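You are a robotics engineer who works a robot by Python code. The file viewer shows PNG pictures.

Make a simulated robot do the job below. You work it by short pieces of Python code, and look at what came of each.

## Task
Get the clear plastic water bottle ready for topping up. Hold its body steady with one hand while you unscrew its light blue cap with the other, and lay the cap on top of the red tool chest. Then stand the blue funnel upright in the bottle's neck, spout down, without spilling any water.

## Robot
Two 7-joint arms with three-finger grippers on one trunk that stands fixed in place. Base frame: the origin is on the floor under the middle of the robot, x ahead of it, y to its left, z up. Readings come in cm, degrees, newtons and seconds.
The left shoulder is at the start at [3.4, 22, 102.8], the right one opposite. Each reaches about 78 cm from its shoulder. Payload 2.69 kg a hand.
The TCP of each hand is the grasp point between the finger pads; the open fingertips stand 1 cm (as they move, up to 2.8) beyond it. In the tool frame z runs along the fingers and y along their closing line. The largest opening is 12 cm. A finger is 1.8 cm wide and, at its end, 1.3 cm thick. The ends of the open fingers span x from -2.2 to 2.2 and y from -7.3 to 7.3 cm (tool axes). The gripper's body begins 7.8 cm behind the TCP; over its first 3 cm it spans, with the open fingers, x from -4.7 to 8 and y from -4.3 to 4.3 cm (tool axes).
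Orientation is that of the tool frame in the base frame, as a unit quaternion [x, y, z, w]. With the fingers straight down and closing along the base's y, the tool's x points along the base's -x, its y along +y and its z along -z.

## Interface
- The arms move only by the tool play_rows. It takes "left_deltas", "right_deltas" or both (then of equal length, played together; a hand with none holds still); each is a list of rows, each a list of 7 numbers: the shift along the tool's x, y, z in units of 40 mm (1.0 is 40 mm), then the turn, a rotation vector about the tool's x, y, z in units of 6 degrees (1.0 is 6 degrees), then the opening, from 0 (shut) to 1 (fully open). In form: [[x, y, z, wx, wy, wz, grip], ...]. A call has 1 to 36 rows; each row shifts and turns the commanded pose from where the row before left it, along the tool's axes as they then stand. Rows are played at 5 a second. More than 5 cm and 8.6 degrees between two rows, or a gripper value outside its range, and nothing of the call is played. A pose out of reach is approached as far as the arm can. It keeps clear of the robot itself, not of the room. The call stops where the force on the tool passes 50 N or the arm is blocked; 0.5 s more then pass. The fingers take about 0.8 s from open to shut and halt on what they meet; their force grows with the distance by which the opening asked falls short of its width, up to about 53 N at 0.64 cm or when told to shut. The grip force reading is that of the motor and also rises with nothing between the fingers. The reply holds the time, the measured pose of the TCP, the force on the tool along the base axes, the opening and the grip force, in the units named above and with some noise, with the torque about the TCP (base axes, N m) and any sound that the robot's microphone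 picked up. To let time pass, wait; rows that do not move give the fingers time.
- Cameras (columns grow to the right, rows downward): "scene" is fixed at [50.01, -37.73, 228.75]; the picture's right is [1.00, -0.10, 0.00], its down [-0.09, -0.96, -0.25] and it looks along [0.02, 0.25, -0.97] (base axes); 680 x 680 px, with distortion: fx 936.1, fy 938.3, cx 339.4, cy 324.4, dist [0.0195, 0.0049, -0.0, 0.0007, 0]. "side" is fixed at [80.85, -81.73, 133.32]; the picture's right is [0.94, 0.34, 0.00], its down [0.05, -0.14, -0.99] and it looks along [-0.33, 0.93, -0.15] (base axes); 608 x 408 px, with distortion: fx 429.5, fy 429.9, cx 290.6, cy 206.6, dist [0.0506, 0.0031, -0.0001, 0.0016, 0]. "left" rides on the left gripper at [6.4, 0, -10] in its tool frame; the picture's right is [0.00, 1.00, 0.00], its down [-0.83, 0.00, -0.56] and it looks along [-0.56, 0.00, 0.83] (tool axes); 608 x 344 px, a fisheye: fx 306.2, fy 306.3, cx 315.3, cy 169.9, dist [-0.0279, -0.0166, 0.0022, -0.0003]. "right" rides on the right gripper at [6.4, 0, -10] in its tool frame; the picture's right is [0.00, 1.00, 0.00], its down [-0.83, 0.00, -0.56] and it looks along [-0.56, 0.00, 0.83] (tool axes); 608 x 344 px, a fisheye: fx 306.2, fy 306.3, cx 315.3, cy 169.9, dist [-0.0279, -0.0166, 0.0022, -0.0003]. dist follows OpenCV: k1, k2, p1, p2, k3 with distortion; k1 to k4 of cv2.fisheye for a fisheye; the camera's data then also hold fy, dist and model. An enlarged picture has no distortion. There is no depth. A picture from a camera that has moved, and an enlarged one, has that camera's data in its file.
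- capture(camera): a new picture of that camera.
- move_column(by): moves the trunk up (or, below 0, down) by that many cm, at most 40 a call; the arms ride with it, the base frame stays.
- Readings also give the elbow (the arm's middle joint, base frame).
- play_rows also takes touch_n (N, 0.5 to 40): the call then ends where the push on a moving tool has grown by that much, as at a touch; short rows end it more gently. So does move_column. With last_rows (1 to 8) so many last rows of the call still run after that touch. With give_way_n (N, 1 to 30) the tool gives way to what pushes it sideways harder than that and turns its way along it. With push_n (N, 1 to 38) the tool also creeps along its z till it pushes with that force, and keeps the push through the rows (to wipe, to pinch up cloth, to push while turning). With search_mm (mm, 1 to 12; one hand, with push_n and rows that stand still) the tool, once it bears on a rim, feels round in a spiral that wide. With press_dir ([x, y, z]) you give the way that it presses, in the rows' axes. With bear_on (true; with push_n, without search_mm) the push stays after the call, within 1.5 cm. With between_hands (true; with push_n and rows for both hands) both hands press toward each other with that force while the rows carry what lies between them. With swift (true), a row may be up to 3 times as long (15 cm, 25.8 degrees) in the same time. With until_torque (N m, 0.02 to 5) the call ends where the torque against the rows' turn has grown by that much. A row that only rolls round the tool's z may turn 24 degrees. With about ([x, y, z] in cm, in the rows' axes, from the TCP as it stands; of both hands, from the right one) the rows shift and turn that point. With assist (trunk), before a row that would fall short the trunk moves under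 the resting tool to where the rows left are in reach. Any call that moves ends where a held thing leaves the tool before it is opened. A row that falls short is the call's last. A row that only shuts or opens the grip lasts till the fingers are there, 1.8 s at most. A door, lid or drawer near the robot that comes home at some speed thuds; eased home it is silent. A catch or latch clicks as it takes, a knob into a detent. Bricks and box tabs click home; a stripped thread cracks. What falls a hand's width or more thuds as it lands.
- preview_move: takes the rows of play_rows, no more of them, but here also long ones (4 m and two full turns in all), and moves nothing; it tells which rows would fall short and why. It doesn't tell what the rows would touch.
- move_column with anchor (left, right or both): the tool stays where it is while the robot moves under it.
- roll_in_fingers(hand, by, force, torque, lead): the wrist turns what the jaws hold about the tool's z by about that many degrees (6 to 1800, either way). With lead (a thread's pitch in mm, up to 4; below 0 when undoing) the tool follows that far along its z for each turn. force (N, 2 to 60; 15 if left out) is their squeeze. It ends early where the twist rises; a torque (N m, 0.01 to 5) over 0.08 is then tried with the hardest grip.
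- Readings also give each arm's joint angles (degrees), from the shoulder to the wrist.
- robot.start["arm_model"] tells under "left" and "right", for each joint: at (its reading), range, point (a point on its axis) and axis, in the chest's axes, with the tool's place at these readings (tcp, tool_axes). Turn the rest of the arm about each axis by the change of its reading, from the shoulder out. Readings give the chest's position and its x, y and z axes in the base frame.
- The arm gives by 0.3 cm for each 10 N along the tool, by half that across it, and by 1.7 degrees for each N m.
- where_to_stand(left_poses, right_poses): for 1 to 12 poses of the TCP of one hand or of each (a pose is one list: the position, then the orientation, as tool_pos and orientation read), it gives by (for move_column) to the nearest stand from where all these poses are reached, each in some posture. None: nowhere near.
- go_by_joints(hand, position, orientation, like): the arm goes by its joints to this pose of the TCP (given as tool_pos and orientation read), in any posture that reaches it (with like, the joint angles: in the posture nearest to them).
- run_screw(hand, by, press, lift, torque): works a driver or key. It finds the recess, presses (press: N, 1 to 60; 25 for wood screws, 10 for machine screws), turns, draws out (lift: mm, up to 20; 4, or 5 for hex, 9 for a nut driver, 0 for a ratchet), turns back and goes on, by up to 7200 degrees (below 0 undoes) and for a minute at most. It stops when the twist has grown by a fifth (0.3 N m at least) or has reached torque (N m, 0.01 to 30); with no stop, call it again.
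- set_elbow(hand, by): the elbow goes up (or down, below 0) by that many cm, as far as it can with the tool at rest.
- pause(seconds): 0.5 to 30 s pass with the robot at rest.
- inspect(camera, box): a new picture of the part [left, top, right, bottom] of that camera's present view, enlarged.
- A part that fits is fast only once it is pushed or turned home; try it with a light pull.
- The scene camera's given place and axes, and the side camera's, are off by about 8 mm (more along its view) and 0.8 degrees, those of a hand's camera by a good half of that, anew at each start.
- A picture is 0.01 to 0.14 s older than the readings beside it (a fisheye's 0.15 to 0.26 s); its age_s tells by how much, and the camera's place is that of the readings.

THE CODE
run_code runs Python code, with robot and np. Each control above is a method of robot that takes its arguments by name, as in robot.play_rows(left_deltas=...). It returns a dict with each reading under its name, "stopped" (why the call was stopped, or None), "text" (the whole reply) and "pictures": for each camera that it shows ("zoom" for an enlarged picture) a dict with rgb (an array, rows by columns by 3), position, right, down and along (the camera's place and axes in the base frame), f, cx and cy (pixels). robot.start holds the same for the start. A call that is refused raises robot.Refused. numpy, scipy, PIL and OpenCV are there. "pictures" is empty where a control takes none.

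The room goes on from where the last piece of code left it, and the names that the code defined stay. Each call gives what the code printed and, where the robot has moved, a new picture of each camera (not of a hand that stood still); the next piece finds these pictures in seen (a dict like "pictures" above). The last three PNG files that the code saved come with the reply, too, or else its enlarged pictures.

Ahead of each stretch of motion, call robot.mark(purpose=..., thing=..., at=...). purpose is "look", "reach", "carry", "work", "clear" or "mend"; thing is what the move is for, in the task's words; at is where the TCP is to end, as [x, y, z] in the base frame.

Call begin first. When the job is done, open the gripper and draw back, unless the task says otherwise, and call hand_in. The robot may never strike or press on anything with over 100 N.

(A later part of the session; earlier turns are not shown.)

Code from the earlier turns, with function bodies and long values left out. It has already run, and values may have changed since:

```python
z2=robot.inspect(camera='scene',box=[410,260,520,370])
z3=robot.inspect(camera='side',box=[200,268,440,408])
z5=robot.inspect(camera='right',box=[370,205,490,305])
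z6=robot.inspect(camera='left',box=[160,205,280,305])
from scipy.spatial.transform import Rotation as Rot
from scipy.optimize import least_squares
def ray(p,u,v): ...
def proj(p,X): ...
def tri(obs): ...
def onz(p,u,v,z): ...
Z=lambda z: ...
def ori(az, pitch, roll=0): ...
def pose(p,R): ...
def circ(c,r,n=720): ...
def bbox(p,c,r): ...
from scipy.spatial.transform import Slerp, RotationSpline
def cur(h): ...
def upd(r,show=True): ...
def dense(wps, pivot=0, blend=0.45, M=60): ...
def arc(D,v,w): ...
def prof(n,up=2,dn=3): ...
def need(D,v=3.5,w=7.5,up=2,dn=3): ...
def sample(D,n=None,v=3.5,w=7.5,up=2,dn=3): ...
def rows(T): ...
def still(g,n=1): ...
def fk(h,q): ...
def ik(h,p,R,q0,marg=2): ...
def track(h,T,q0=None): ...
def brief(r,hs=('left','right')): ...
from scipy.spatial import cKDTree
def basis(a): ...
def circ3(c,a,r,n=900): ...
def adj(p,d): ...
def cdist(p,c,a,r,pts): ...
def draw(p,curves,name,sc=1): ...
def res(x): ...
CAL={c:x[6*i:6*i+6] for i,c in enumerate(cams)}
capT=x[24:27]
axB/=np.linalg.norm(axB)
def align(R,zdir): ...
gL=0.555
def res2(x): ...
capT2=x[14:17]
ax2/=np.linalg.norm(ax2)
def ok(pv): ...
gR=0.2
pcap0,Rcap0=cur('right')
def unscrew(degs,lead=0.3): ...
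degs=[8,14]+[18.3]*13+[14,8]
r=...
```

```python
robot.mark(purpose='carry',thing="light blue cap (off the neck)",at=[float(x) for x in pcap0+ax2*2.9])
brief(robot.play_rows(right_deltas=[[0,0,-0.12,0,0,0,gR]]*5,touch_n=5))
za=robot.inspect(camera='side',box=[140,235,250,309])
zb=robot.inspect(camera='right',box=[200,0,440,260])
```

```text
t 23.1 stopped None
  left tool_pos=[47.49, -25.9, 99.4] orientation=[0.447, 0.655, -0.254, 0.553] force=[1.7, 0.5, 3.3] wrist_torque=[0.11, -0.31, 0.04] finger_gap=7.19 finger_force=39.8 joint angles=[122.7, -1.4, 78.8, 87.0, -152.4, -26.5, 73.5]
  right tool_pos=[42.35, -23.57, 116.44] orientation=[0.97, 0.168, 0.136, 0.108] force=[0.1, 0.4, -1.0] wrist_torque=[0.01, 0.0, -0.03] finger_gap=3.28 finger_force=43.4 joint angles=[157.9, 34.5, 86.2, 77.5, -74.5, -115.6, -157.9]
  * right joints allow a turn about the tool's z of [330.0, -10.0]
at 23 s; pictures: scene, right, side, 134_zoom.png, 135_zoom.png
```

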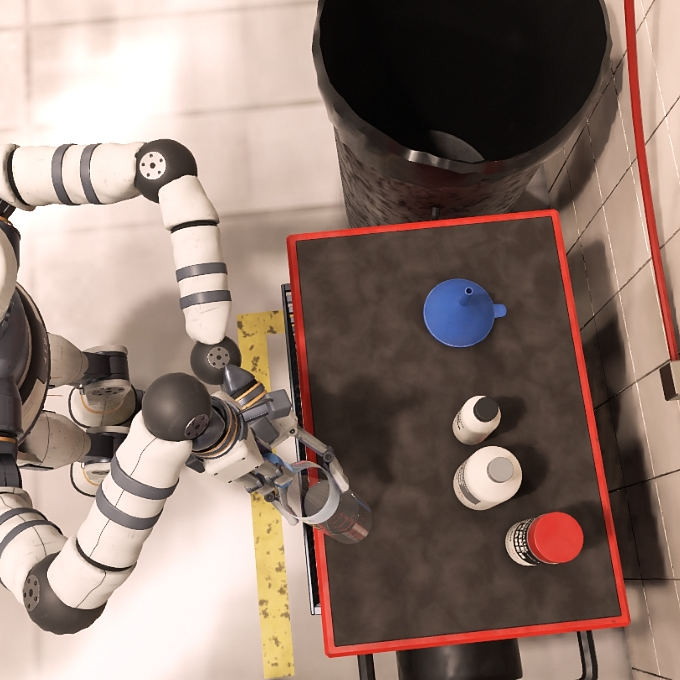

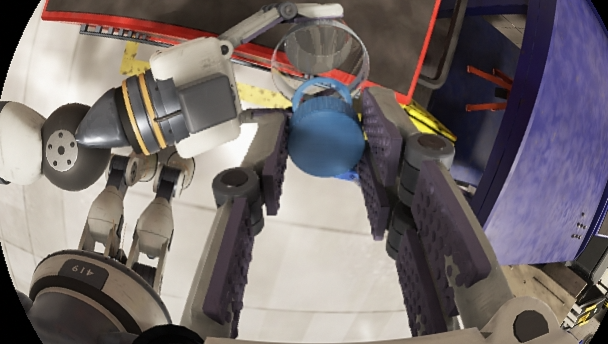

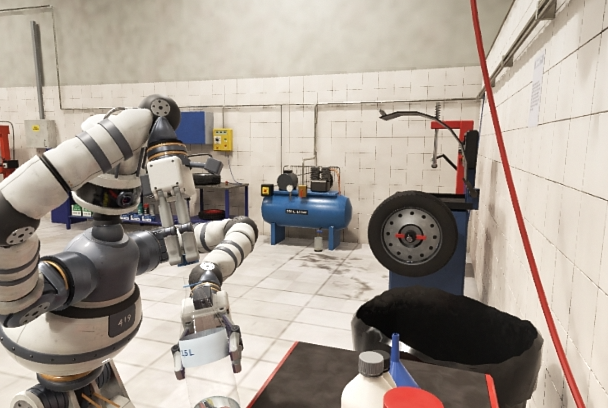

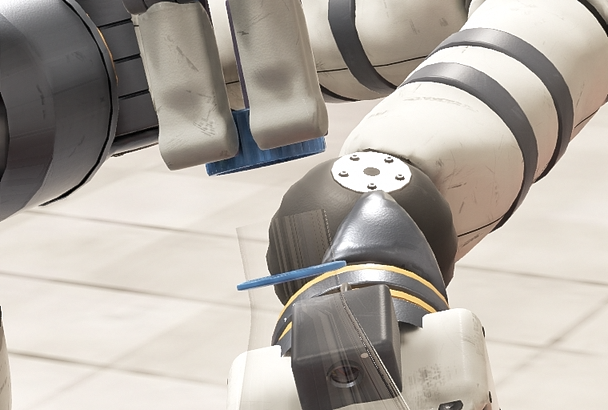

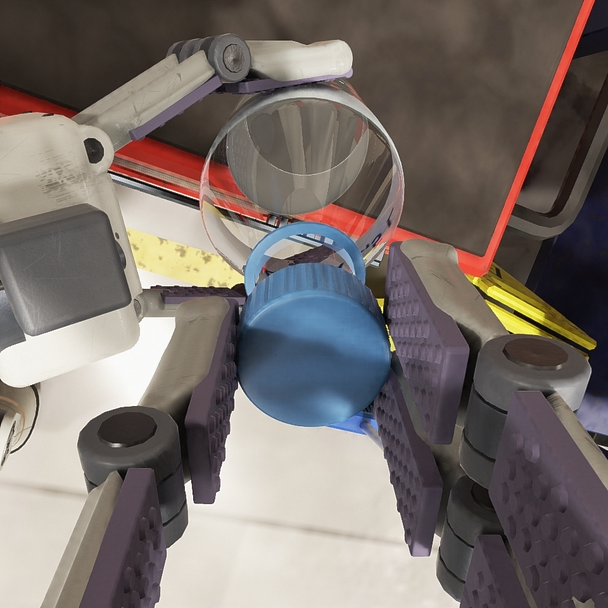

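```python
pL,RL=cur('left');pR,RR=cur('right')
axN=(axB+ax2)/2;axN/=np.linalg.norm(axN);botN=(capT+capT2)/2-axN*31.15
th0=np.arccos(axN[2]);kax=np.cross(axN,[0,0,1]);kax/=np.linalg.norm(kax);ztab=botN[2]-3.75*np.sin(th0);print(botN,ztab)
B1=np.array([55.5,-28.6])
def botpose(t):
    Q=Rot.from_euler('z',13*t,degrees=True)*Rot.from_rotvec(kax*th0*t);s=t*t*(3-2*t)
    c=np.r_[botN[:2]+(B1-botN[:2])*s,ztab+3.75*np.sin(th0*(1-t))+0.35*np.sin(np.pi*t)+0.1*t]
    return c,Q
DL=[(botpose(t)[0]+botpose(t)[1].apply(pL-botN),botpose(t)[1]*RL,gL) for t in np.linspace(0,1,80)]
capP=np.array([53.5,-41.7,ztab+2.95+1.0]);Rlay=ori(0,90,90)
Rm=Slerp([0,1],Rot.concatenate([RR,Rlay]))
DR=dense([(pR,RR,gR),([44.5,-39,116],Rm(0.35),gR),(capP+[-1,0,8],Rlay,gR),(capP,Rlay,gR)],blend=[(0.6,0.4),(0.4,0.6)])
n=need(DR,dn=4);TR=sample(DR,n,dn=4);TL=sample(DL,n,up=4,dn=5)
def handpts(g):
    o=[]
    for x in (-2.2,2.2):
        for s in (-1,1):
            for z,yy in ((2.8,g/2+1.3),(0,g/2+1.3),(-2.5,g/2+1.9),(-5,max(g/4+2.5,3.5))): o.append([x,s*yy,z])
    for z in (-7.8,-11,-14.5):
        for x,y in ((-3,4.3),(3,4.3),(-4.7,1.8),(8.3,1.8),(0,4.3)): o+= [[x,y,z],[x,-y,z]]
    for a in np.linspace(0,6.28,8): o.append([4*np.cos(a),4*np.sin(a),-22])
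    return np.array(o)
def botclear(X,c,a):
    h=(X-c)@a;r=np.linalg.norm(X-c-np.outer(h,a),axis=1);rr=np.interp(h,[0,21.3,28.5,31],[3.9,3.9,1.65,1.4])
    return np.hypot(np.maximum(r-rr,0),np.maximum(h-31,0)).min()
for (p,R,g),(q,Q,_) in zip(TR,TL):
    X=p+R.apply(handpts(3.3));Y=q+Q.apply(handpts(7.2));D_=Q*RL.inv()
    print(p,round(botclear(X,q+D_.apply(botN-pL),D_.apply(axN)),1),round(cKDTree(Y).query(X)[0].min(),1),q)
print(robot.preview_move(left_deltas=rows(TL)+still(gL),right_deltas=rows(TR)+[[0,0,0.4,0,0,0,gR]])['text'])
print(track('right',TR)[::3]);print(track('left',TL)[::4])
```

```text
[ 53.05 -29.37  83.07] 81.78941789893761
[ 42.35 -23.57 116.44] 2.8 6.8 [ 47.49 -25.9   99.4 ]
[ 42.48 -24.53 116.41] 2.1 7.1 [ 47.55 -25.95  99.43]
[ 42.75 -26.46 116.36] 1.0 7.4 [ 47.66 -26.05  99.49]
[ 43.15 -29.34 116.28] 1.2 8.3 [ 47.86 -26.19  99.57]
[ 43.58 -32.05 116.04] 3.4 9.5 [ 48.16 -26.37  99.67]
[ 44.09 -34.3  115.43] 5.1 10.3 [ 48.58 -26.56  99.78]
[ 44.65 -36.13 114.48] 6.0 10.1 [ 49.05 -26.74  99.88]
[ 45.27 -37.58 113.22] 6.2 9.3 [ 49.55 -26.9   99.96]
[ 45.95 -38.69 111.66] 6.6 8.4 [ 50.09 -27.05 100.01]
[ 46.68 -39.48 109.85] 6.3 7.0 [ 50.64 -27.18 100.05]
[ 47.45 -39.98 107.79] 5.7 5.6 [ 51.21 -27.3  100.06]
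[ 48.25 -40.27 105.56] 5.6 4.4 [ 51.78 -27.41 100.05]
[ 49.06 -40.54 103.32] 5.4 4.3 [ 52.35 -27.52 100.01]
[ 49.87 -40.81 101.04] 5.3 4.3 [ 52.91 -27.62  99.95]
[ 50.7  -41.08  98.55] 4.7 4.7 [ 53.44 -27.72  99.87]
[ 51.59 -41.35  95.69] 4.1 4.0 [ 53.95 -27.82  99.78]
[ 52.45 -41.59  92.43] 4.4 3.3 [ 54.34 -27.9   99.69]
[ 52.98 -41.69  89.77] 4.6 3.6 [ 54.64 -27.97  99.61]
[ 53.25 -41.7   87.76] 4.5 3.8 [ 54.85 -28.02  99.54]
[ 53.42 -41.7   86.41] 4.5 3.6 [ 54.98 -28.06  99.5 ]
[ 53.5  -41.7   85.74] 4.5 3.5 [ 55.04 -28.08  99.47]
every row is in reach
[[ 158.66   34.74   84.78   78.05  -73.59 -114.7  -157.88    0.     20.11  -36.25  122.27]
 [ 161.38   37.98   76.86   72.49  -74.14 -114.7  -154.63    0.     18.94  -37.72  122.1 ]
 [ 160.28   40.12   69.86   62.68  -76.62 -114.42 -147.01    0.     19.15  -38.71  121.07]
 [ 154.61   41.33   66.57   57.01  -77.11 -111.34 -132.15    0.     20.7   -39.25  119.04]
 [ 146.63   41.94   64.64   53.76  -75.12 -105.63 -113.36    0.     22.65  -39.54  116.29]
 [ 136.47   41.26   63.68   47.35  -72.02  -98.3   -96.49    0.     24.9   -39.27  112.75]
 [ 126.71   40.95   63.47   44.38  -70.28  -89.69  -89.77    0.     26.35  -39.15  108.99]]
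[[ 122.5    -1.29   78.87   87.09 -152.68  -26.46   73.52    0.     31.8    18.64  109.25]
 [ 125.89   -3.66   76.78   83.8  -145.73  -25.57   72.9     0.     31.25   17.46  110.77]
 [ 132.53   -9.06   70.7    75.1  -127.49  -21.26   68.1     0.     29.77   14.85  113.45]
 [ 134.04  -14.13   67.92   63.89 -100.2   -20.57   48.25    0.     28.87   12.42  113.71]
 [ 128.82  -18.19   74.11   50.83  -86.63  -28.99   30.2     0.     28.91   10.39  111.35]
 [ 126.95  -20.8    76.45   44.27  -83.13  -32.64   24.81    0.     28.6     9.16  110.45]]
at 23 s; pictures: scene, side
```

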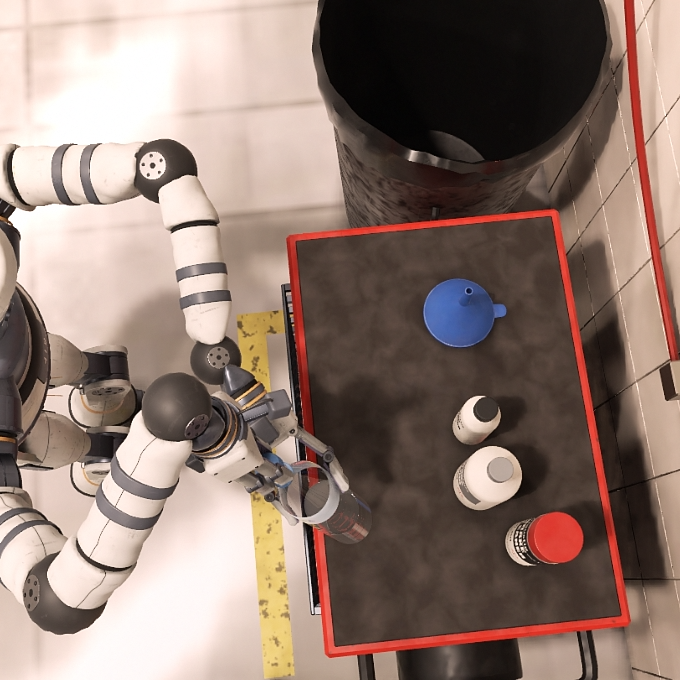

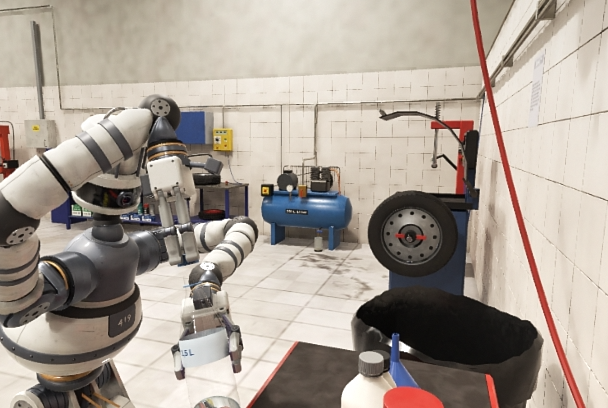

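```python
Rw1=align(Rm(0.3),np.array([0.3,-0.22,-0.93])/np.linalg.norm([0.3,-0.22,-0.93]))
DR=dense([(pR,RR,gR),([42,-39.5,118.5],Rw1,gR),(capP+[-1,0,8],Rlay,gR),(capP,Rlay,gR)],blend=[(0.65,0.45),(0.4,0.6)])
n=need(DR,dn=4);TR=sample(DR,n,dn=4);TL=sample(DL,n,up=4,dn=5)
cl=[]
for (p,R,g),(q,Q,_) in zip(TR,TL):
    X=p+R.apply(np.vstack([handpts(3.3),circ([0,0,2.95],1.7,12)]));Y=q+Q.apply(handpts(7.2));D_=Q*RL.inv()
    cl.append((botclear(X,q+D_.apply(botN-pL),D_.apply(axN)),cKDTree(Y).query(X)[0].min()))
cl=np.array(cl);print(cl.T)
pv=robot.preview_move(left_deltas=rows(TL)+still(gL),right_deltas=rows(TR)+[[0,0,0.4,0,0,0,gR]]);print(n,pv['text'])
if ok(pv) and cl.min()>1.15:
    robot.mark(purpose='carry',thing="light blue cap to the top of the red tool chest (bottle back upright)",at=[float(x) for x in capP])
    brief(robot.play_rows(left_deltas=rows(TL),right_deltas=rows(TR)))
    za=robot.inspect(camera='scene',box=[320,440,430,550])
    zb=robot.inspect(camera='side',box=[170,268,380,408])
```

```text
[[ 1.59  1.52  1.46  2.45  4.75  6.66  7.67  7.69  7.68  7.28  6.38  6.02  5.86  5.49  4.93  4.2   4.4   4.58  4.55  4.52  4.5 ]
 [ 6.83  7.35  8.07  9.76 11.14 11.8  11.3  10.45  9.34  7.87  6.32  5.05  4.65  4.53  4.69  3.93  3.19  3.62  3.78  3.62  3.5 ]]
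20 every row is in reach
t 27.8 stopped None
  left tool_pos=[54.84, -28.02, 99.73] orientation=[0.355, 0.796, -0.22, 0.438] force=[-1.7, -1.2, 4.6] wrist_torque=[0.05, 0.04, 0.0] finger_gap=7.19 finger_force=38.6 joint angles=[126.3, -20.1, 78.4, 45.3, -85.8, -33.0, 26.2]
  right tool_pos=[53.6, -41.54, 86.18] orientation=[-0.707, 0.707, -0.001, 0.001] force=[-1.0, 0.6, 10.0] wrist_torque=[0.03, 0.03, 0.02] finger_gap=3.28 finger_force=44.0 joint angles=[124.2, 40.6, 64.8, 43.5, -71.1, -88.2, -90.0]
  * left joints allow a turn about the tool's z of [190.0, -30.0]
  * right joints allow a turn about the tool's z of [260.0, -80.0]
at 28 s; pictures: scene, right, left, side, 141_zoom.png, 142_zoom.png
```

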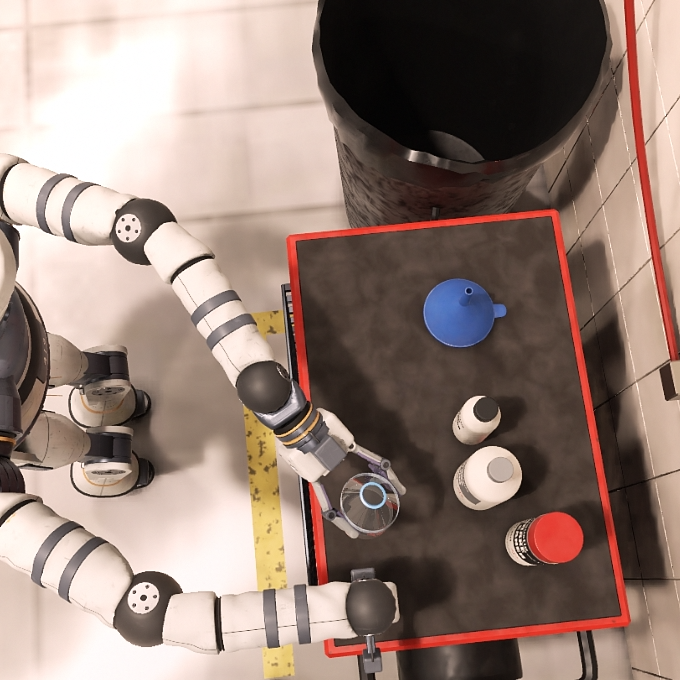

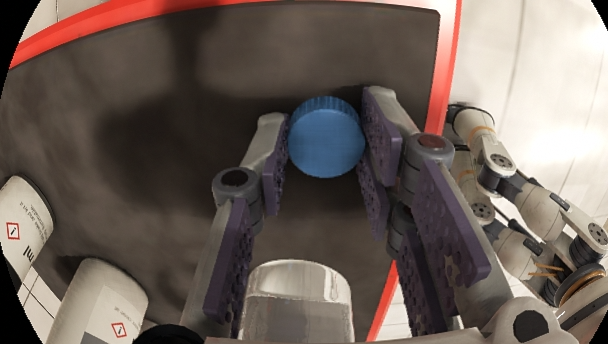

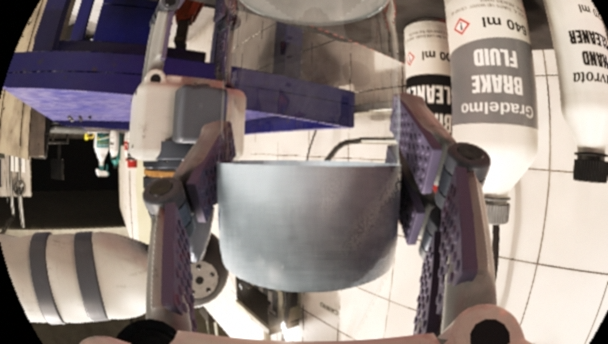

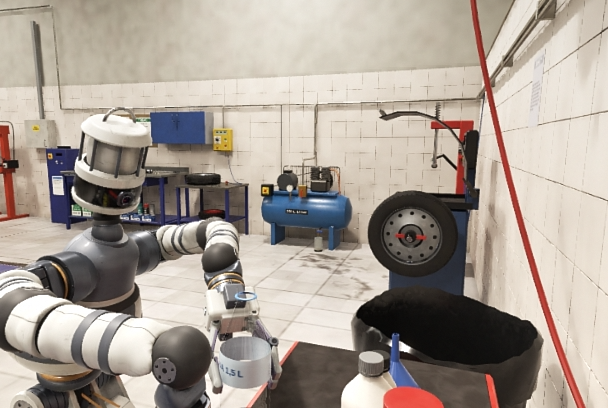

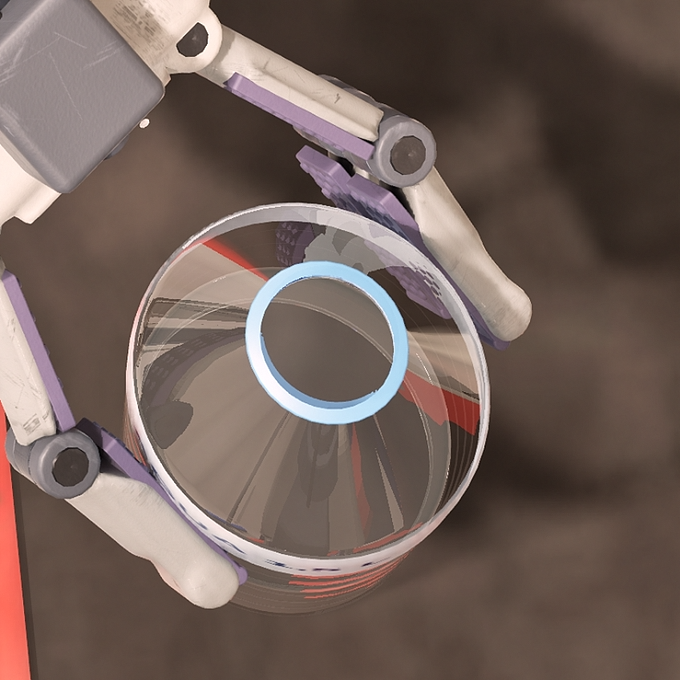

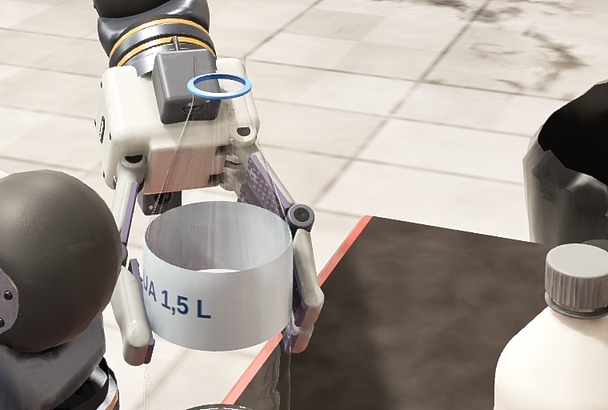

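```python
ztab=83.15
robot.mark(purpose='clear',thing="light blue cap and water bottle",at=[53.6,-41.6,86.3])
brief(robot.play_rows(right_deltas=[[0,0,-0.075,0,0,0,gR]]+still(0.31)+still(0.42),left_deltas=still(0.6)+still(0.68)+still(0.88)))
za=robot.inspect(camera='scene',box=[320,440,430,550])
zb=robot.inspect(camera='side',box=[170,268,380,408])
```

```text
t 30.7 stopped None
  left tool_pos=[54.86, -28.0, 99.73] orientation=[0.356, 0.794, -0.222, 0.439] force=[-0.1, 0.1, 0.7] mean force=[-0.34, -0.42, -0.13] wrist_torque=[0.02, 0.05, 0.02] finger_gap=10.56 finger_force=0.0 joint angles=[126.8, -19.7, 77.8, 46.2, -86.3, -32.5, 27.4]
  right tool_pos=[53.38, -41.51, 86.18] orientation=[-0.707, 0.707, -0.002, 0.001] force=[0.2, 0.2, 0.2] mean force=[0.07, 0.03, -0.04] wrist_torque=[0.01, 0.04, 0.0] finger_gap=5.09 finger_force=0.1 joint angles=[124.6, 41.1, 64.7, 44.4, -71.2, -88.1, -89.6]
  * left joints allow a turn about the tool's z of [190.0, -30.0]
  * right joints allow a turn about the tool's z of [270.0, -80.0]
at 31 s; pictures: scene, right, left, side, 145_zoom.png, 146_zoom.png
```

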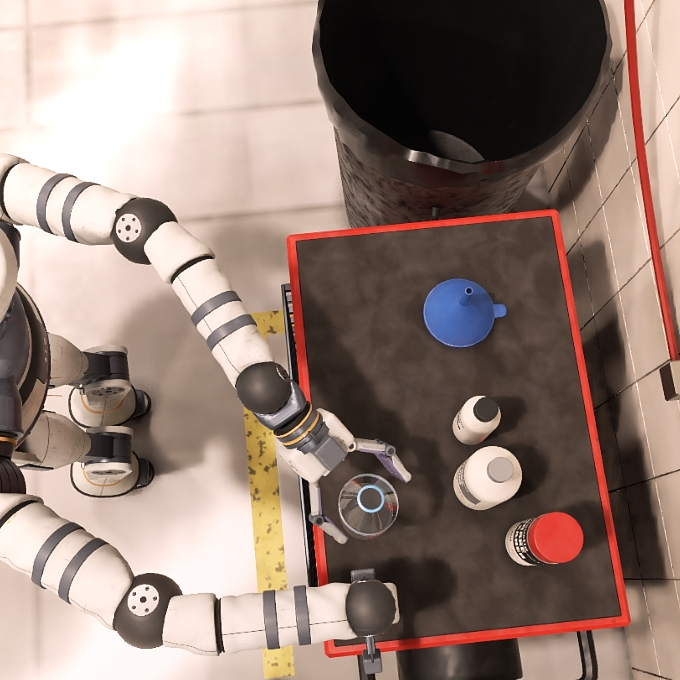

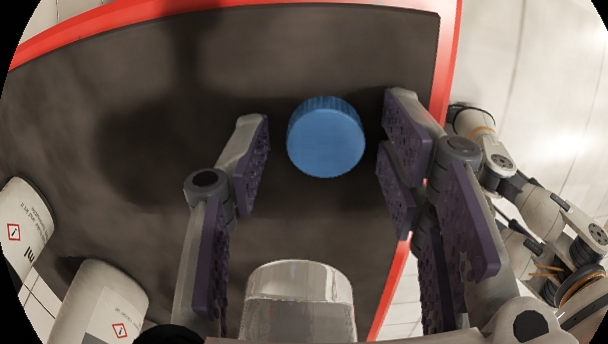

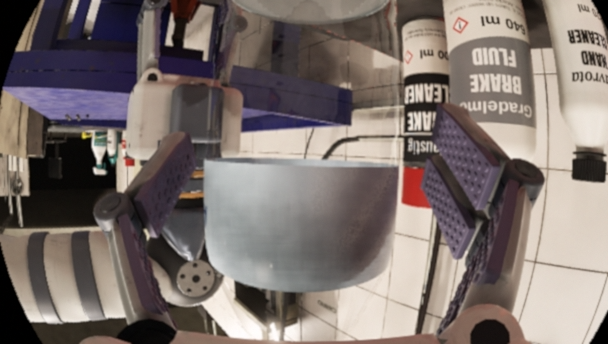

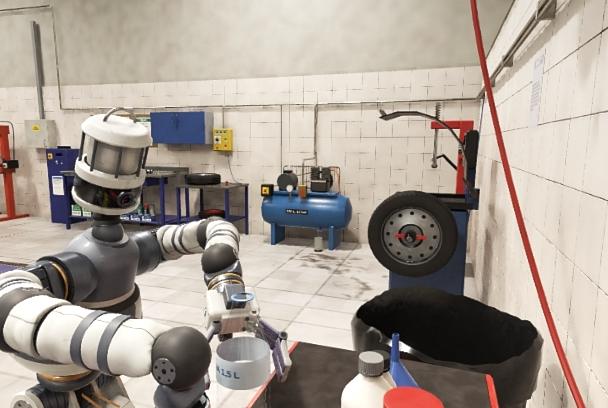

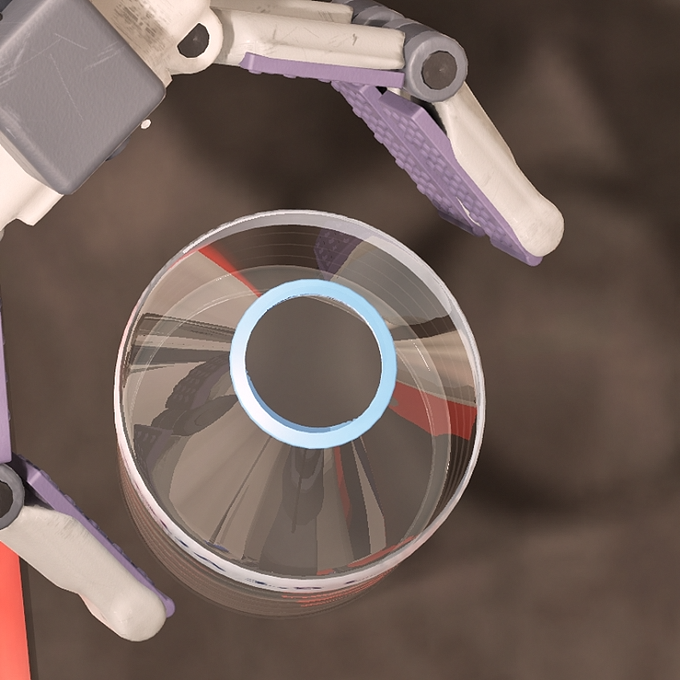

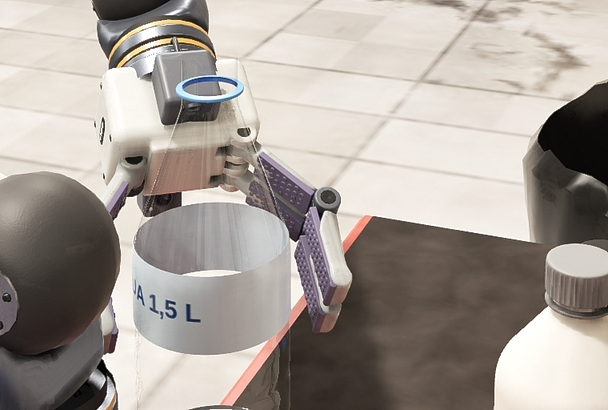

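```python
ZN_scene,ZN_side=Z(za),Z(zb)
cal=lambda c,p:adj(p,CAL[c])
ring,e=tri([(cal('scene',ZN_scene),313.5,363),(cal('side',ZN_side),210,89)]);print('ring',ring,e)
rim={'scene':(Z(z2),[(82,320),(100,240),(150,170),(220,128),(300,116),(390,137),(460,185),(505,250),(522,375),(490,455),(420,515),(310,545),(200,518),(120,450)]),
     'right':(Z(z5),[(135,240),(150,200),(200,163),(260,148),(320,155),(355,185),(362,205),(160,280)]),
     'left':(Z(z6),[(195,205),(210,168),(260,143),(320,141),(380,165),(425,205),(436,240),(420,272)])}
for c,(p,pts) in rim.items():
    p=cal(c,p);f=least_squares(lambda x:cdist(p,[x[0],x[1],ztab+0.6],[0,0,1],x[2],pts),[73.5,1.3,5.5]);print(c,f.x,f.cost)
print('base',tri([(cal('scene',Z(z2)),335,255),(cal('side',Z(z3)),494,265),(cal('right',Z(z5)),295,335),(cal('left',Z(z6)),273,340)]))
FS=np.array([73.6,1.4]);ZS=92.9   # spout axis, grip height
pL,RL=cur('left');pR,RR=cur('right')
def pickpath(az,pit):
    Rf=ori(az,pit,180);pf=np.r_[FS,ZS]-Rf.apply([0,0,1.0])
    w1=pL+RL.apply([0,0.8,0])+np.array([-6.6,7.6,0.5])
    D=dense([(pL,RL,0.88),(w1,RL,0.92),(pf-Rf.apply([0,0,11]),Rf,0.6),(pf,Rf,0.5)],blend=[(0.4,0.4),(0.4,0.6)])
    return D,pf,Rf
def flippath(pf,Rf,az0,pit0,Sh,az1,pit1,roll,g):
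    S0=pf+Rf.apply([0,0,1.0]);D=[]
    for t in np.linspace(0,1,200):
        u=np.clip((t-0.08)/0.92,0,1);u=np.where(u<0.12,u*u/0.24,u-0.06)/0.94
        R=ori(az0+(az1-az0)*u,pit0+(pit1-pit0)*u*u,180-roll*u)
        c1=S0+[0,0,11];c2=np.array([Sh[0]+3,Sh[1]+6,Sh[2]+2]);Sx=(1-t)**3*S0+3*(1-t)**2*t*c1+3*(1-t)*t*t*c2+t**3*np.array(Sh)
        D.append((Sx-R.apply([0,0,1.0]),R,g))
    return D
for az,pit in ((-25,20),(-32,20),(-32,14),(-38,14)):
    D,pf,Rf=pickpath(az,pit);T=sample(D)
    for az1,pit1 in ((-80,-5),(-70,0)):
        T2=sample(flippath(pf,Rf,az,pit,[60,-5,101],az1,pit1,165,0.05))
        TT=T+T2[2::2]+[T2[-1]]
        Q=track('left',T+T2[1:])
        print(az,pit,az1,len(T),len(T2),Q[len(T)-1][:8],Q[-1][:8],np.abs(np.diff(Q[:,:7],axis=0)).max().round(1),robot.preview_move(left_deltas=rows(TT))['text'][:140])
```

```text
ring [ 55.16 -28.76 111.09] [0.04 0.04]
scene [73.83  1.18  5.8 ] 8.545714947847387
right [73.62  1.15  5.65] 1.0012727214520694
left [73.63  1.45  5.66] 4.221496660953842
base (array([73.95,  1.34, 89.89]), array([0.07, 0.19, 0.15, 0.09]))
-25 20 -80 17 27 [ 118.04   12.15   64.99   57.15 -134.96  -15.99   70.07    0.  ] [ 95.89  18.28 111.43  51.38 -18.44 -49.97  77.85   0.  ] 13.4 every row is in reach
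-25 20 -70 17 26 [ 118.04   12.15   64.99   57.15 -134.96  -15.99   70.07    0.  ] [ 96.72  26.   108.09  70.42 -29.21 -29.37  91.6    0.  ] 13.4 every row is in reach
-32 20 -80 18 27 [ 123.72    8.78   47.35   52.87 -120.48    0.7    68.42    0.  ] [120.38  28.28  62.73  91.35 -89.98  29.14 171.7    9.95] 15.8 left hand would fall short: row 26, 27, 28, 29, 30, 31 (row 26: joint 7 at its end (1 is at the shoulder); short by 1.2 cm and 12.0 degrees;
-32 20 -70 18 26 [ 123.72    8.78   47.35   52.87 -120.48    0.7    68.42    0.  ] [118.45  30.38  70.96  90.65 -89.98  15.44 171.7    5.88] 13.0 left hand would fall short: row 26, 27, 28, 29, 30 (row 26: joint 7 at its end (1 is at the shoulder); short by 1.0 cm and 10.0 degrees; ano
-32 14 -80 18 27 [ 112.06   15.82   72.08   55.71 -150.21   -6.18   73.97    0.  ] [120.38  28.28  62.73  91.35 -89.98  29.13 171.7    9.95] 18.4 every row is in reach
-32 14 -70 18 27 [ 112.06   15.82   72.08   55.71 -150.21   -6.18   73.97    0.  ] [118.45  30.38  70.96  90.65 -89.98  15.44 171.7    5.88] 17.7 every row is in reach
-38 14 -80 18 27 [100.2   16.13  99.64  49.7  -81.36 -14.96 -20.26   0.  ] [ 95.35  18.07 112.81  51.38 -20.11 -50.17  78.59   0.  ] 63.2 left hand would fall short: row 26, 27, 28, 29, 30, 31 (row 26: joint 7 at its end (1 is at the shoulder); short by 0.8 cm and 9.0 degrees; 
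-38 14 -70 18 27 [100.2   16.13  99.64  49.7  -81.36 -14.96 -20.26   0.  ] [ 98.08  26.37 105.58  70.42 -25.18 -28.74  89.09   0.  ] 63.2 left hand would fall short: row 27, 28, 29, 30, 31 (row 27: joint 7 at its end (1 is at the shoulder); short by 1.4 cm and 14.0 degrees; ano
at 31 s; pictures: scene, side
```

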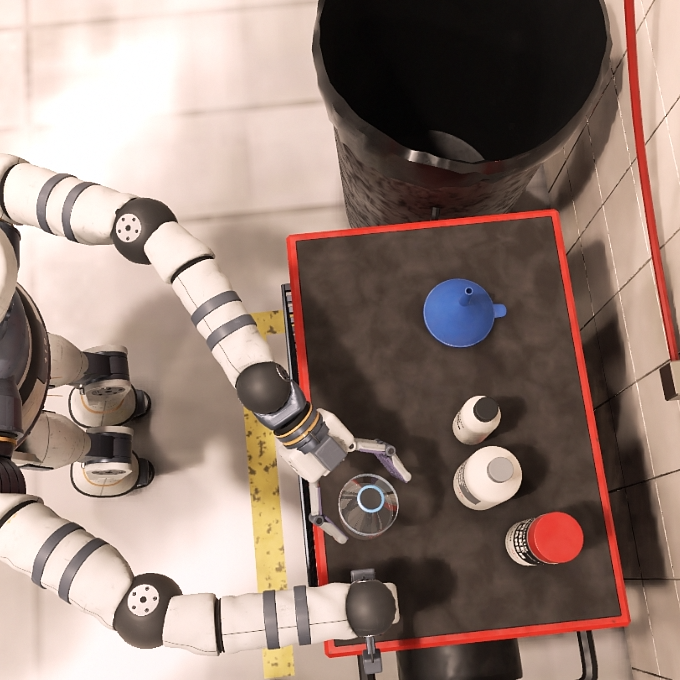

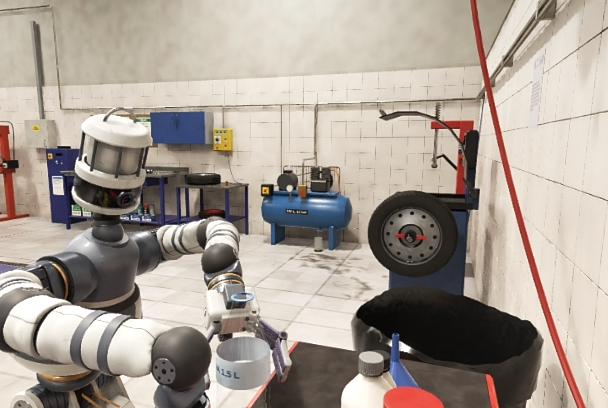

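```python
FS=np.array([73.7,1.35]);ZS=92.85;AZ,PIT=-24,22
DL,pf,Rf=pickpath(AZ,PIT)
BETA=np.radians(37.5)
def rimgrasp(C,m,az,beta=BETA):
    u=-np.array([np.cos(np.radians(az)),np.sin(np.radians(az)),0]);u=u-m*(u@m);u/=np.linalg.norm(u)
    d=-np.cos(beta)*m-np.sin(beta)*u;y=np.cos(beta)*u-np.sin(beta)*m
    R=Rot.from_matrix(np.stack([np.cross(y,d),y,d],1));k=C-0.6*m+5.5*u
    return k-0.8*d,R
Df=flippath(pf,Rf,AZ,PIT,[60,-5,101],-78,-8,167,0.05)
ph,Rh,_=Df[-1];mh=(Rh*Rf.inv()).apply([0,0,-1]);Ch=np.array([60,-5,101])+mh*(ZS-ztab);print(mh,Ch)
pgr,Rgr=rimgrasp(Ch,mh,8);print(pgr,Rgr.as_matrix())
neck=ring+[0,0,1.75]
pin,Rin=rimgrasp(neck+[0,0,6.2],np.array([0,0,1.]),-7);print(pin)
Rw=Slerp([0,1],Rot.concatenate([RR,Rgr]))(0.45);pw=np.array([42,-34,103])
DR=dense([(pR,RR,0.42),(pR+[0,0,6],RR,0.42),([43,-41,98],Slerp([0,1],Rot.concatenate([RR,Rgr]))(0.3),0.42),(pw,Rw,0.42)],blend=[(0.5,0.4),(0.5,0.6)])
n=need(DL,dn=4);TL=sample(DL,n,dn=4);TR=sample(DR,n,dn=4)
chain=[(pgr-Rgr.apply([0,0,6]),Rgr,.42),(pgr,Rgr,.42),(pin+[0,4,8],Rin,0),(pin+[0,0,7.5],Rin,0),(pin,Rin,0),(pin-Rin.apply([0,0,5]),Rin,0.3)]
print(track('right',TR+chain)[-7:])
print('R',robot.preview_move(right_deltas=rows(TR+chain))['text'])
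T2=sample(Df);print('L',robot.preview_move(left_deltas=rows(TL+T2[2::2]+[T2[-1]]))['text'])
print('both',robot.preview_move(left_deltas=rows(TL),right_deltas=rows(TR))['text'])
bb=np.r_[ring[:2],ring[2]-29.2];up=np.array([0,0,1.])
for (p,R,g),(q,Q,h) in zip(TR,TL):
    X=p+R.apply(handpts(12*g));Y=q+Q.apply(np.vstack([handpts(12*h),handpts(12*h-2.6)[:16]]))
    print(p,round(botclear(X,bb,up),1),'|',q,round(botclear(Y,bb,up),1),round(cKDTree(Y).query(X)[0].min(),1),Y[:,2].min().round(1),Q.inv().apply(np.r_[FS,ZS]-q))
```

```text
[-0.15 -0.28  0.95] [ 58.52  -7.75 110.18]
[ 52.65  -8.28 109.11] [[ 0.13 -0.68  0.72]
 [-0.96  0.1   0.28]
 [-0.26 -0.72 -0.64]]
[ 49.22 -28.03 119.07]
[[ 155.97   69.8    73.41  101.73  -73.27  -91.63  -57.4     0.     12.57  -48.43  111.51]
 [ 154.41   40.98   82.5   105.79  -87.34  -67.08  -20.49    0.     20.35  -39.01  119.58]
 [ 148.24   36.57   79.39  101.41  -93.3   -61.28  -19.65    0.     23.09  -37.15  118.32]
 [ 164.15   24.98   82.32   51.68  -81.08 -101.99  -58.44    0.01   19.42  -31.79  125.29]
 [ 164.16   29.89   81.71   52.89  -82.01 -101.65  -62.27    0.     18.9   -34.12  124.51]
 [ 160.69   42.37   80.52   78.25  -83.11  -95.03  -49.45    0.     18.23  -39.6   120.94]
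 [ 165.4    40.18   82.17   74.54  -80.68 -100.79  -50.74    0.     16.99  -38.68  122.69]]
R right hand would fall short: row 18, 19, 20, 21, 22 (row 18: the arm would meet the other arm; short by 12.0 cm and 12.0 degrees; another posture of the arm reaches the last pose; with assist the robot looks for a place from which the rows are in reach)
L every row is in reach
both every row is in reach
[ 53.38 -41.51  86.18] 4.1 | [ 54.86 -28.    99.73] 1.0 2.0 96.1 [ 9.98 33.62 -5.83]
[ 53.38 -41.51  86.77] 4.1 | [ 54.2  -27.11  99.78] 1.0 2.8 96.2 [ 9.45 33.54 -4.85]
[ 53.38 -41.51  87.95] 4.1 | [ 52.88 -25.32  99.88] 1.0 5.0 96.3 [ 8.4  33.39 -2.89]
[ 53.35 -41.51  89.71] 4.1 | [ 50.95 -22.6  100.03] 2.1 7.9 96.4 [ 6.81 33.11  0.06]
[ 52.77 -41.48  91.37] 4.2 | [ 50.68 -19.32  99.94] 3.0 10.9 96.4 [ 5.13 31.17  3.12]
[ 51.67 -41.43  92.75] 4.4 | [ 51.57 -16.12  99.71] 4.1 13.7 96.2 [ 3.74 28.21  5.67]
[ 50.3  -41.36  93.85] 5.0 | [ 52.89 -13.06  99.43] 5.7 16.9 95.9 [ 2.64 24.85  7.71]
[ 48.78 -41.28  94.76] 5.9 | [ 54.43 -10.12  99.12] 8.0 20.4 95.4 [ 1.78 21.26  9.31]
[ 47.25 -41.17  95.64] 6.8 | [56.07 -7.23 98.8 ] 10.8 24.5 94.9 [ 1.13 17.54 10.53]
[ 45.81 -40.86  96.6 ] 7.1 | [57.72 -4.34 98.48] 14.0 28.7 94.4 [ 0.63 13.73 11.43]
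[ 44.52 -40.27  97.66] 7.2 | [59.48 -1.54 98.1 ] 17.4 31.9 93.8 [ 0.29  9.88 11.84]
[ 43.49 -39.38  98.78] 7.1 | [61.55  1.03 97.58] 20.7 34.8 93.1 [ 0.1   6.1  11.52]
[ 42.78 -38.22  99.89] 6.7 | [64.08  3.06 96.82] 23.8 36.9 92.2 [ 0.02  2.7  10.2 ]
[ 42.41 -36.86 100.96] 6.1 | [67.08  3.87 95.73] 25.7 37.9 91.0 [0.   0.43 7.63]
[ 42.24 -35.71 101.78] 5.7 | [69.46  3.24 94.73] 26.1 37.8 90.0 [ 0.   -0.    5.01]
[ 42.12 -34.86 102.39] 5.4 | [71.16  2.48 93.98] 26.1 37.5 89.2 [-0. -0.  3.]
[ 42.04 -34.29 102.8 ] 5.2 | [72.29  1.98 93.47] 26.2 37.1 88.7 [-0.   -0.    1.67]
[ 42. -34. 103.] 5.2 | [72.85  1.73 93.22] 26.3 36.8 88.5 [-0. -0.  1.]
at 31 s; pictures: scene, side
```

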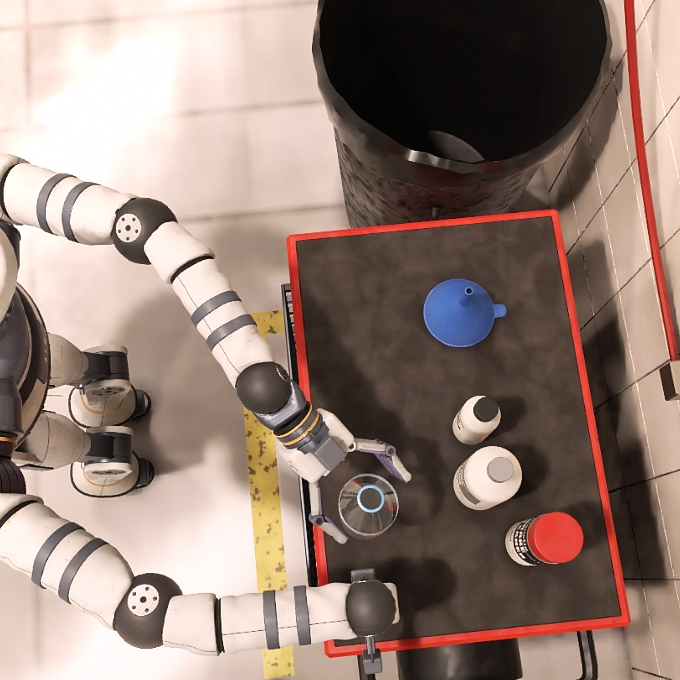

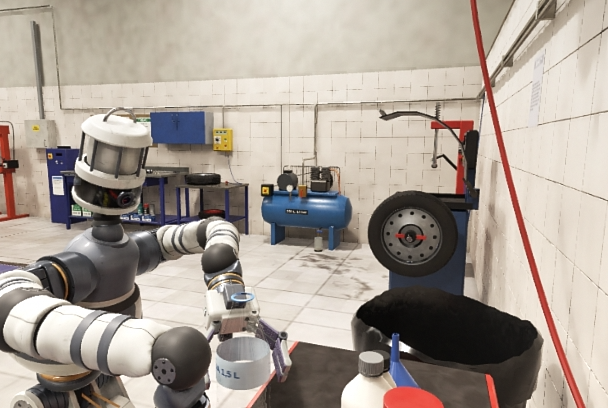

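```python
robot.mark(purpose='reach',thing="blue funnel (by its spout)",at=[float(x) for x in pf])
brief(robot.play_rows(left_deltas=rows(TL),right_deltas=rows(TR)))
za=robot.inspect(camera='scene',box=[400,240,520,360])
zb=robot.inspect(camera='left',box=[200,20,440,260])
zc=robot.inspect(camera='side',box=[335,310,445,384])
```

```text
t 34.5 stopped None
  left tool_pos=[72.89, 1.69, 92.94] orientation=[0.177, 0.815, -0.113, 0.54] force=[0.4, -0.1, 0.5] wrist_torque=[-0.01, 0.04, -0.02] finger_gap=6.12 finger_force=0.0 joint angles=[122.2, 8.2, 56.0, 54.2, -120.5, -14.2, 65.2]
  right tool_pos=[42.15, -34.23, 103.04] orientation=[0.697, -0.69, 0.081, -0.179] force=[0.4, -0.1, -0.5] wrist_torque=[-0.04, 0.0, 0.0] finger_gap=5.09 finger_force=0.1 joint angles=[155.4, 69.7, 74.1, 100.8, -73.3, -92.1, -58.0]
  * left joints allow a turn about the tool's z of [300.0, -160.0]
  * right joints allow a turn about the tool's z of [230.0, -110.0]
at 35 s; pictures: scene, right, left, side, 162_zoom.png, 163_zoom.png, 164_zoom.png
```

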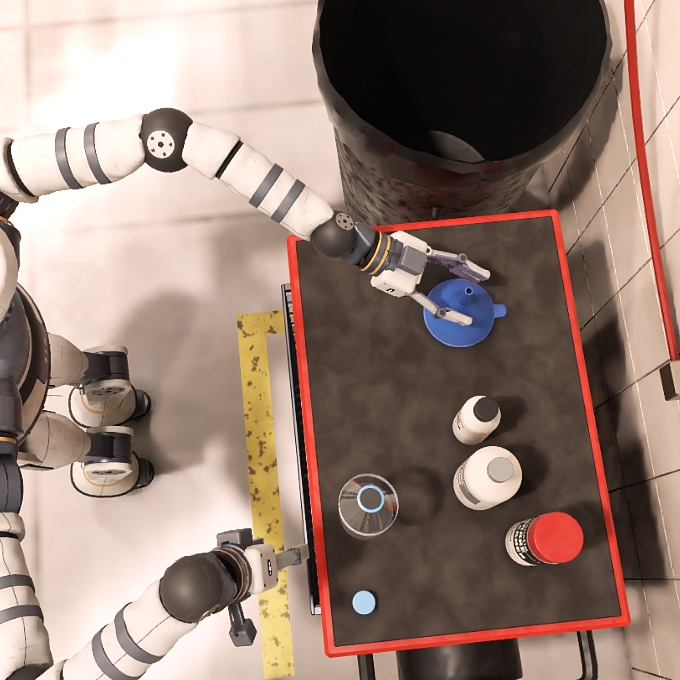

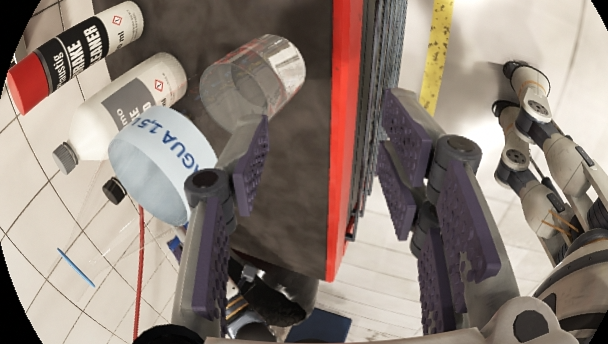

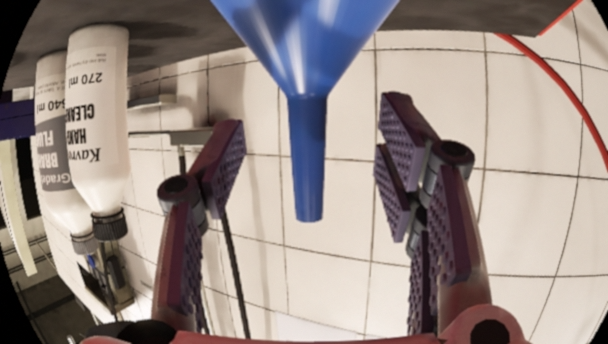

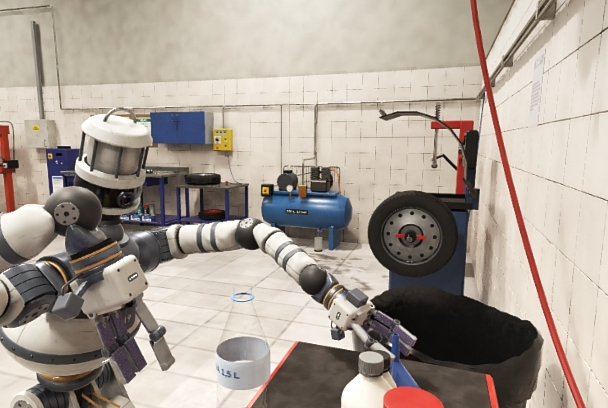

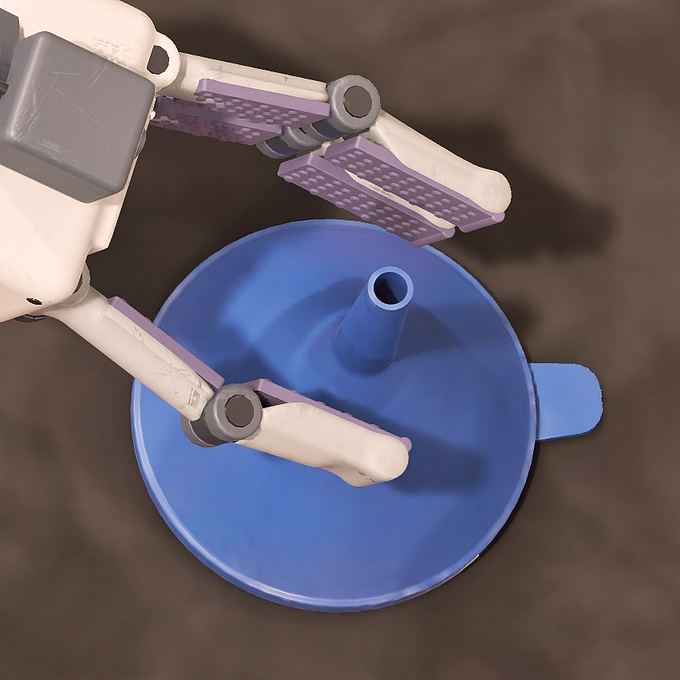

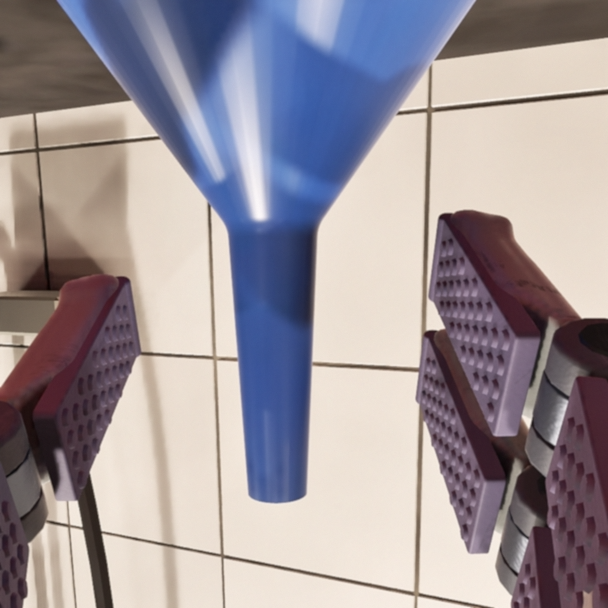

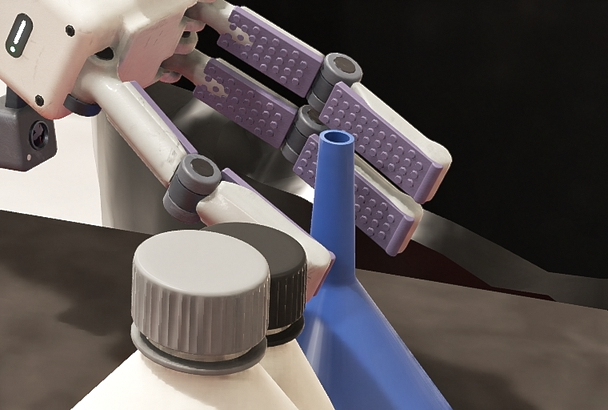

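```python
pL,RL=cur('left');d=RL.inv().apply([0,0,0.3])+[0,-0.2,0]
gF=0.075
robot.mark(purpose='reach',thing="blue funnel (by its spout)",at=[float(x) for x in pL+RL.apply(d)])
brief(robot.play_rows(left_deltas=[[*map(float,d/8),0,0,0,0.34],[*map(float,d/8),0,0,0,0.2]]+still(gF,3)),['left'])
za=robot.inspect(camera='scene',box=[400,240,520,360])
zb=robot.inspect(camera='left',box=[200,20,440,260])
zc=robot.inspect(camera='side',box=[335,310,445,384])
```

```text
t 36.2 stopped None
  left tool_pos=[72.83, 1.37, 93.39] orientation=[0.178, 0.814, -0.109, 0.542] force=[0.0, 0.5, 3.4] mean force=[-0.22, 0.23, 3.36] wrist_torque=[0.17, -0.09, 0.03] finger_gap=1.69 finger_force=40.9 joint angles=[122.5, 8.1, 56.3, 54.6, -121.2, -14.9, 65.6]
  * left joints allow a turn about the tool's z of [300.0, -160.0]
at 36 s; pictures: scene, left, side, 167_zoom.png, 168_zoom.png, 169_zoom.png
```

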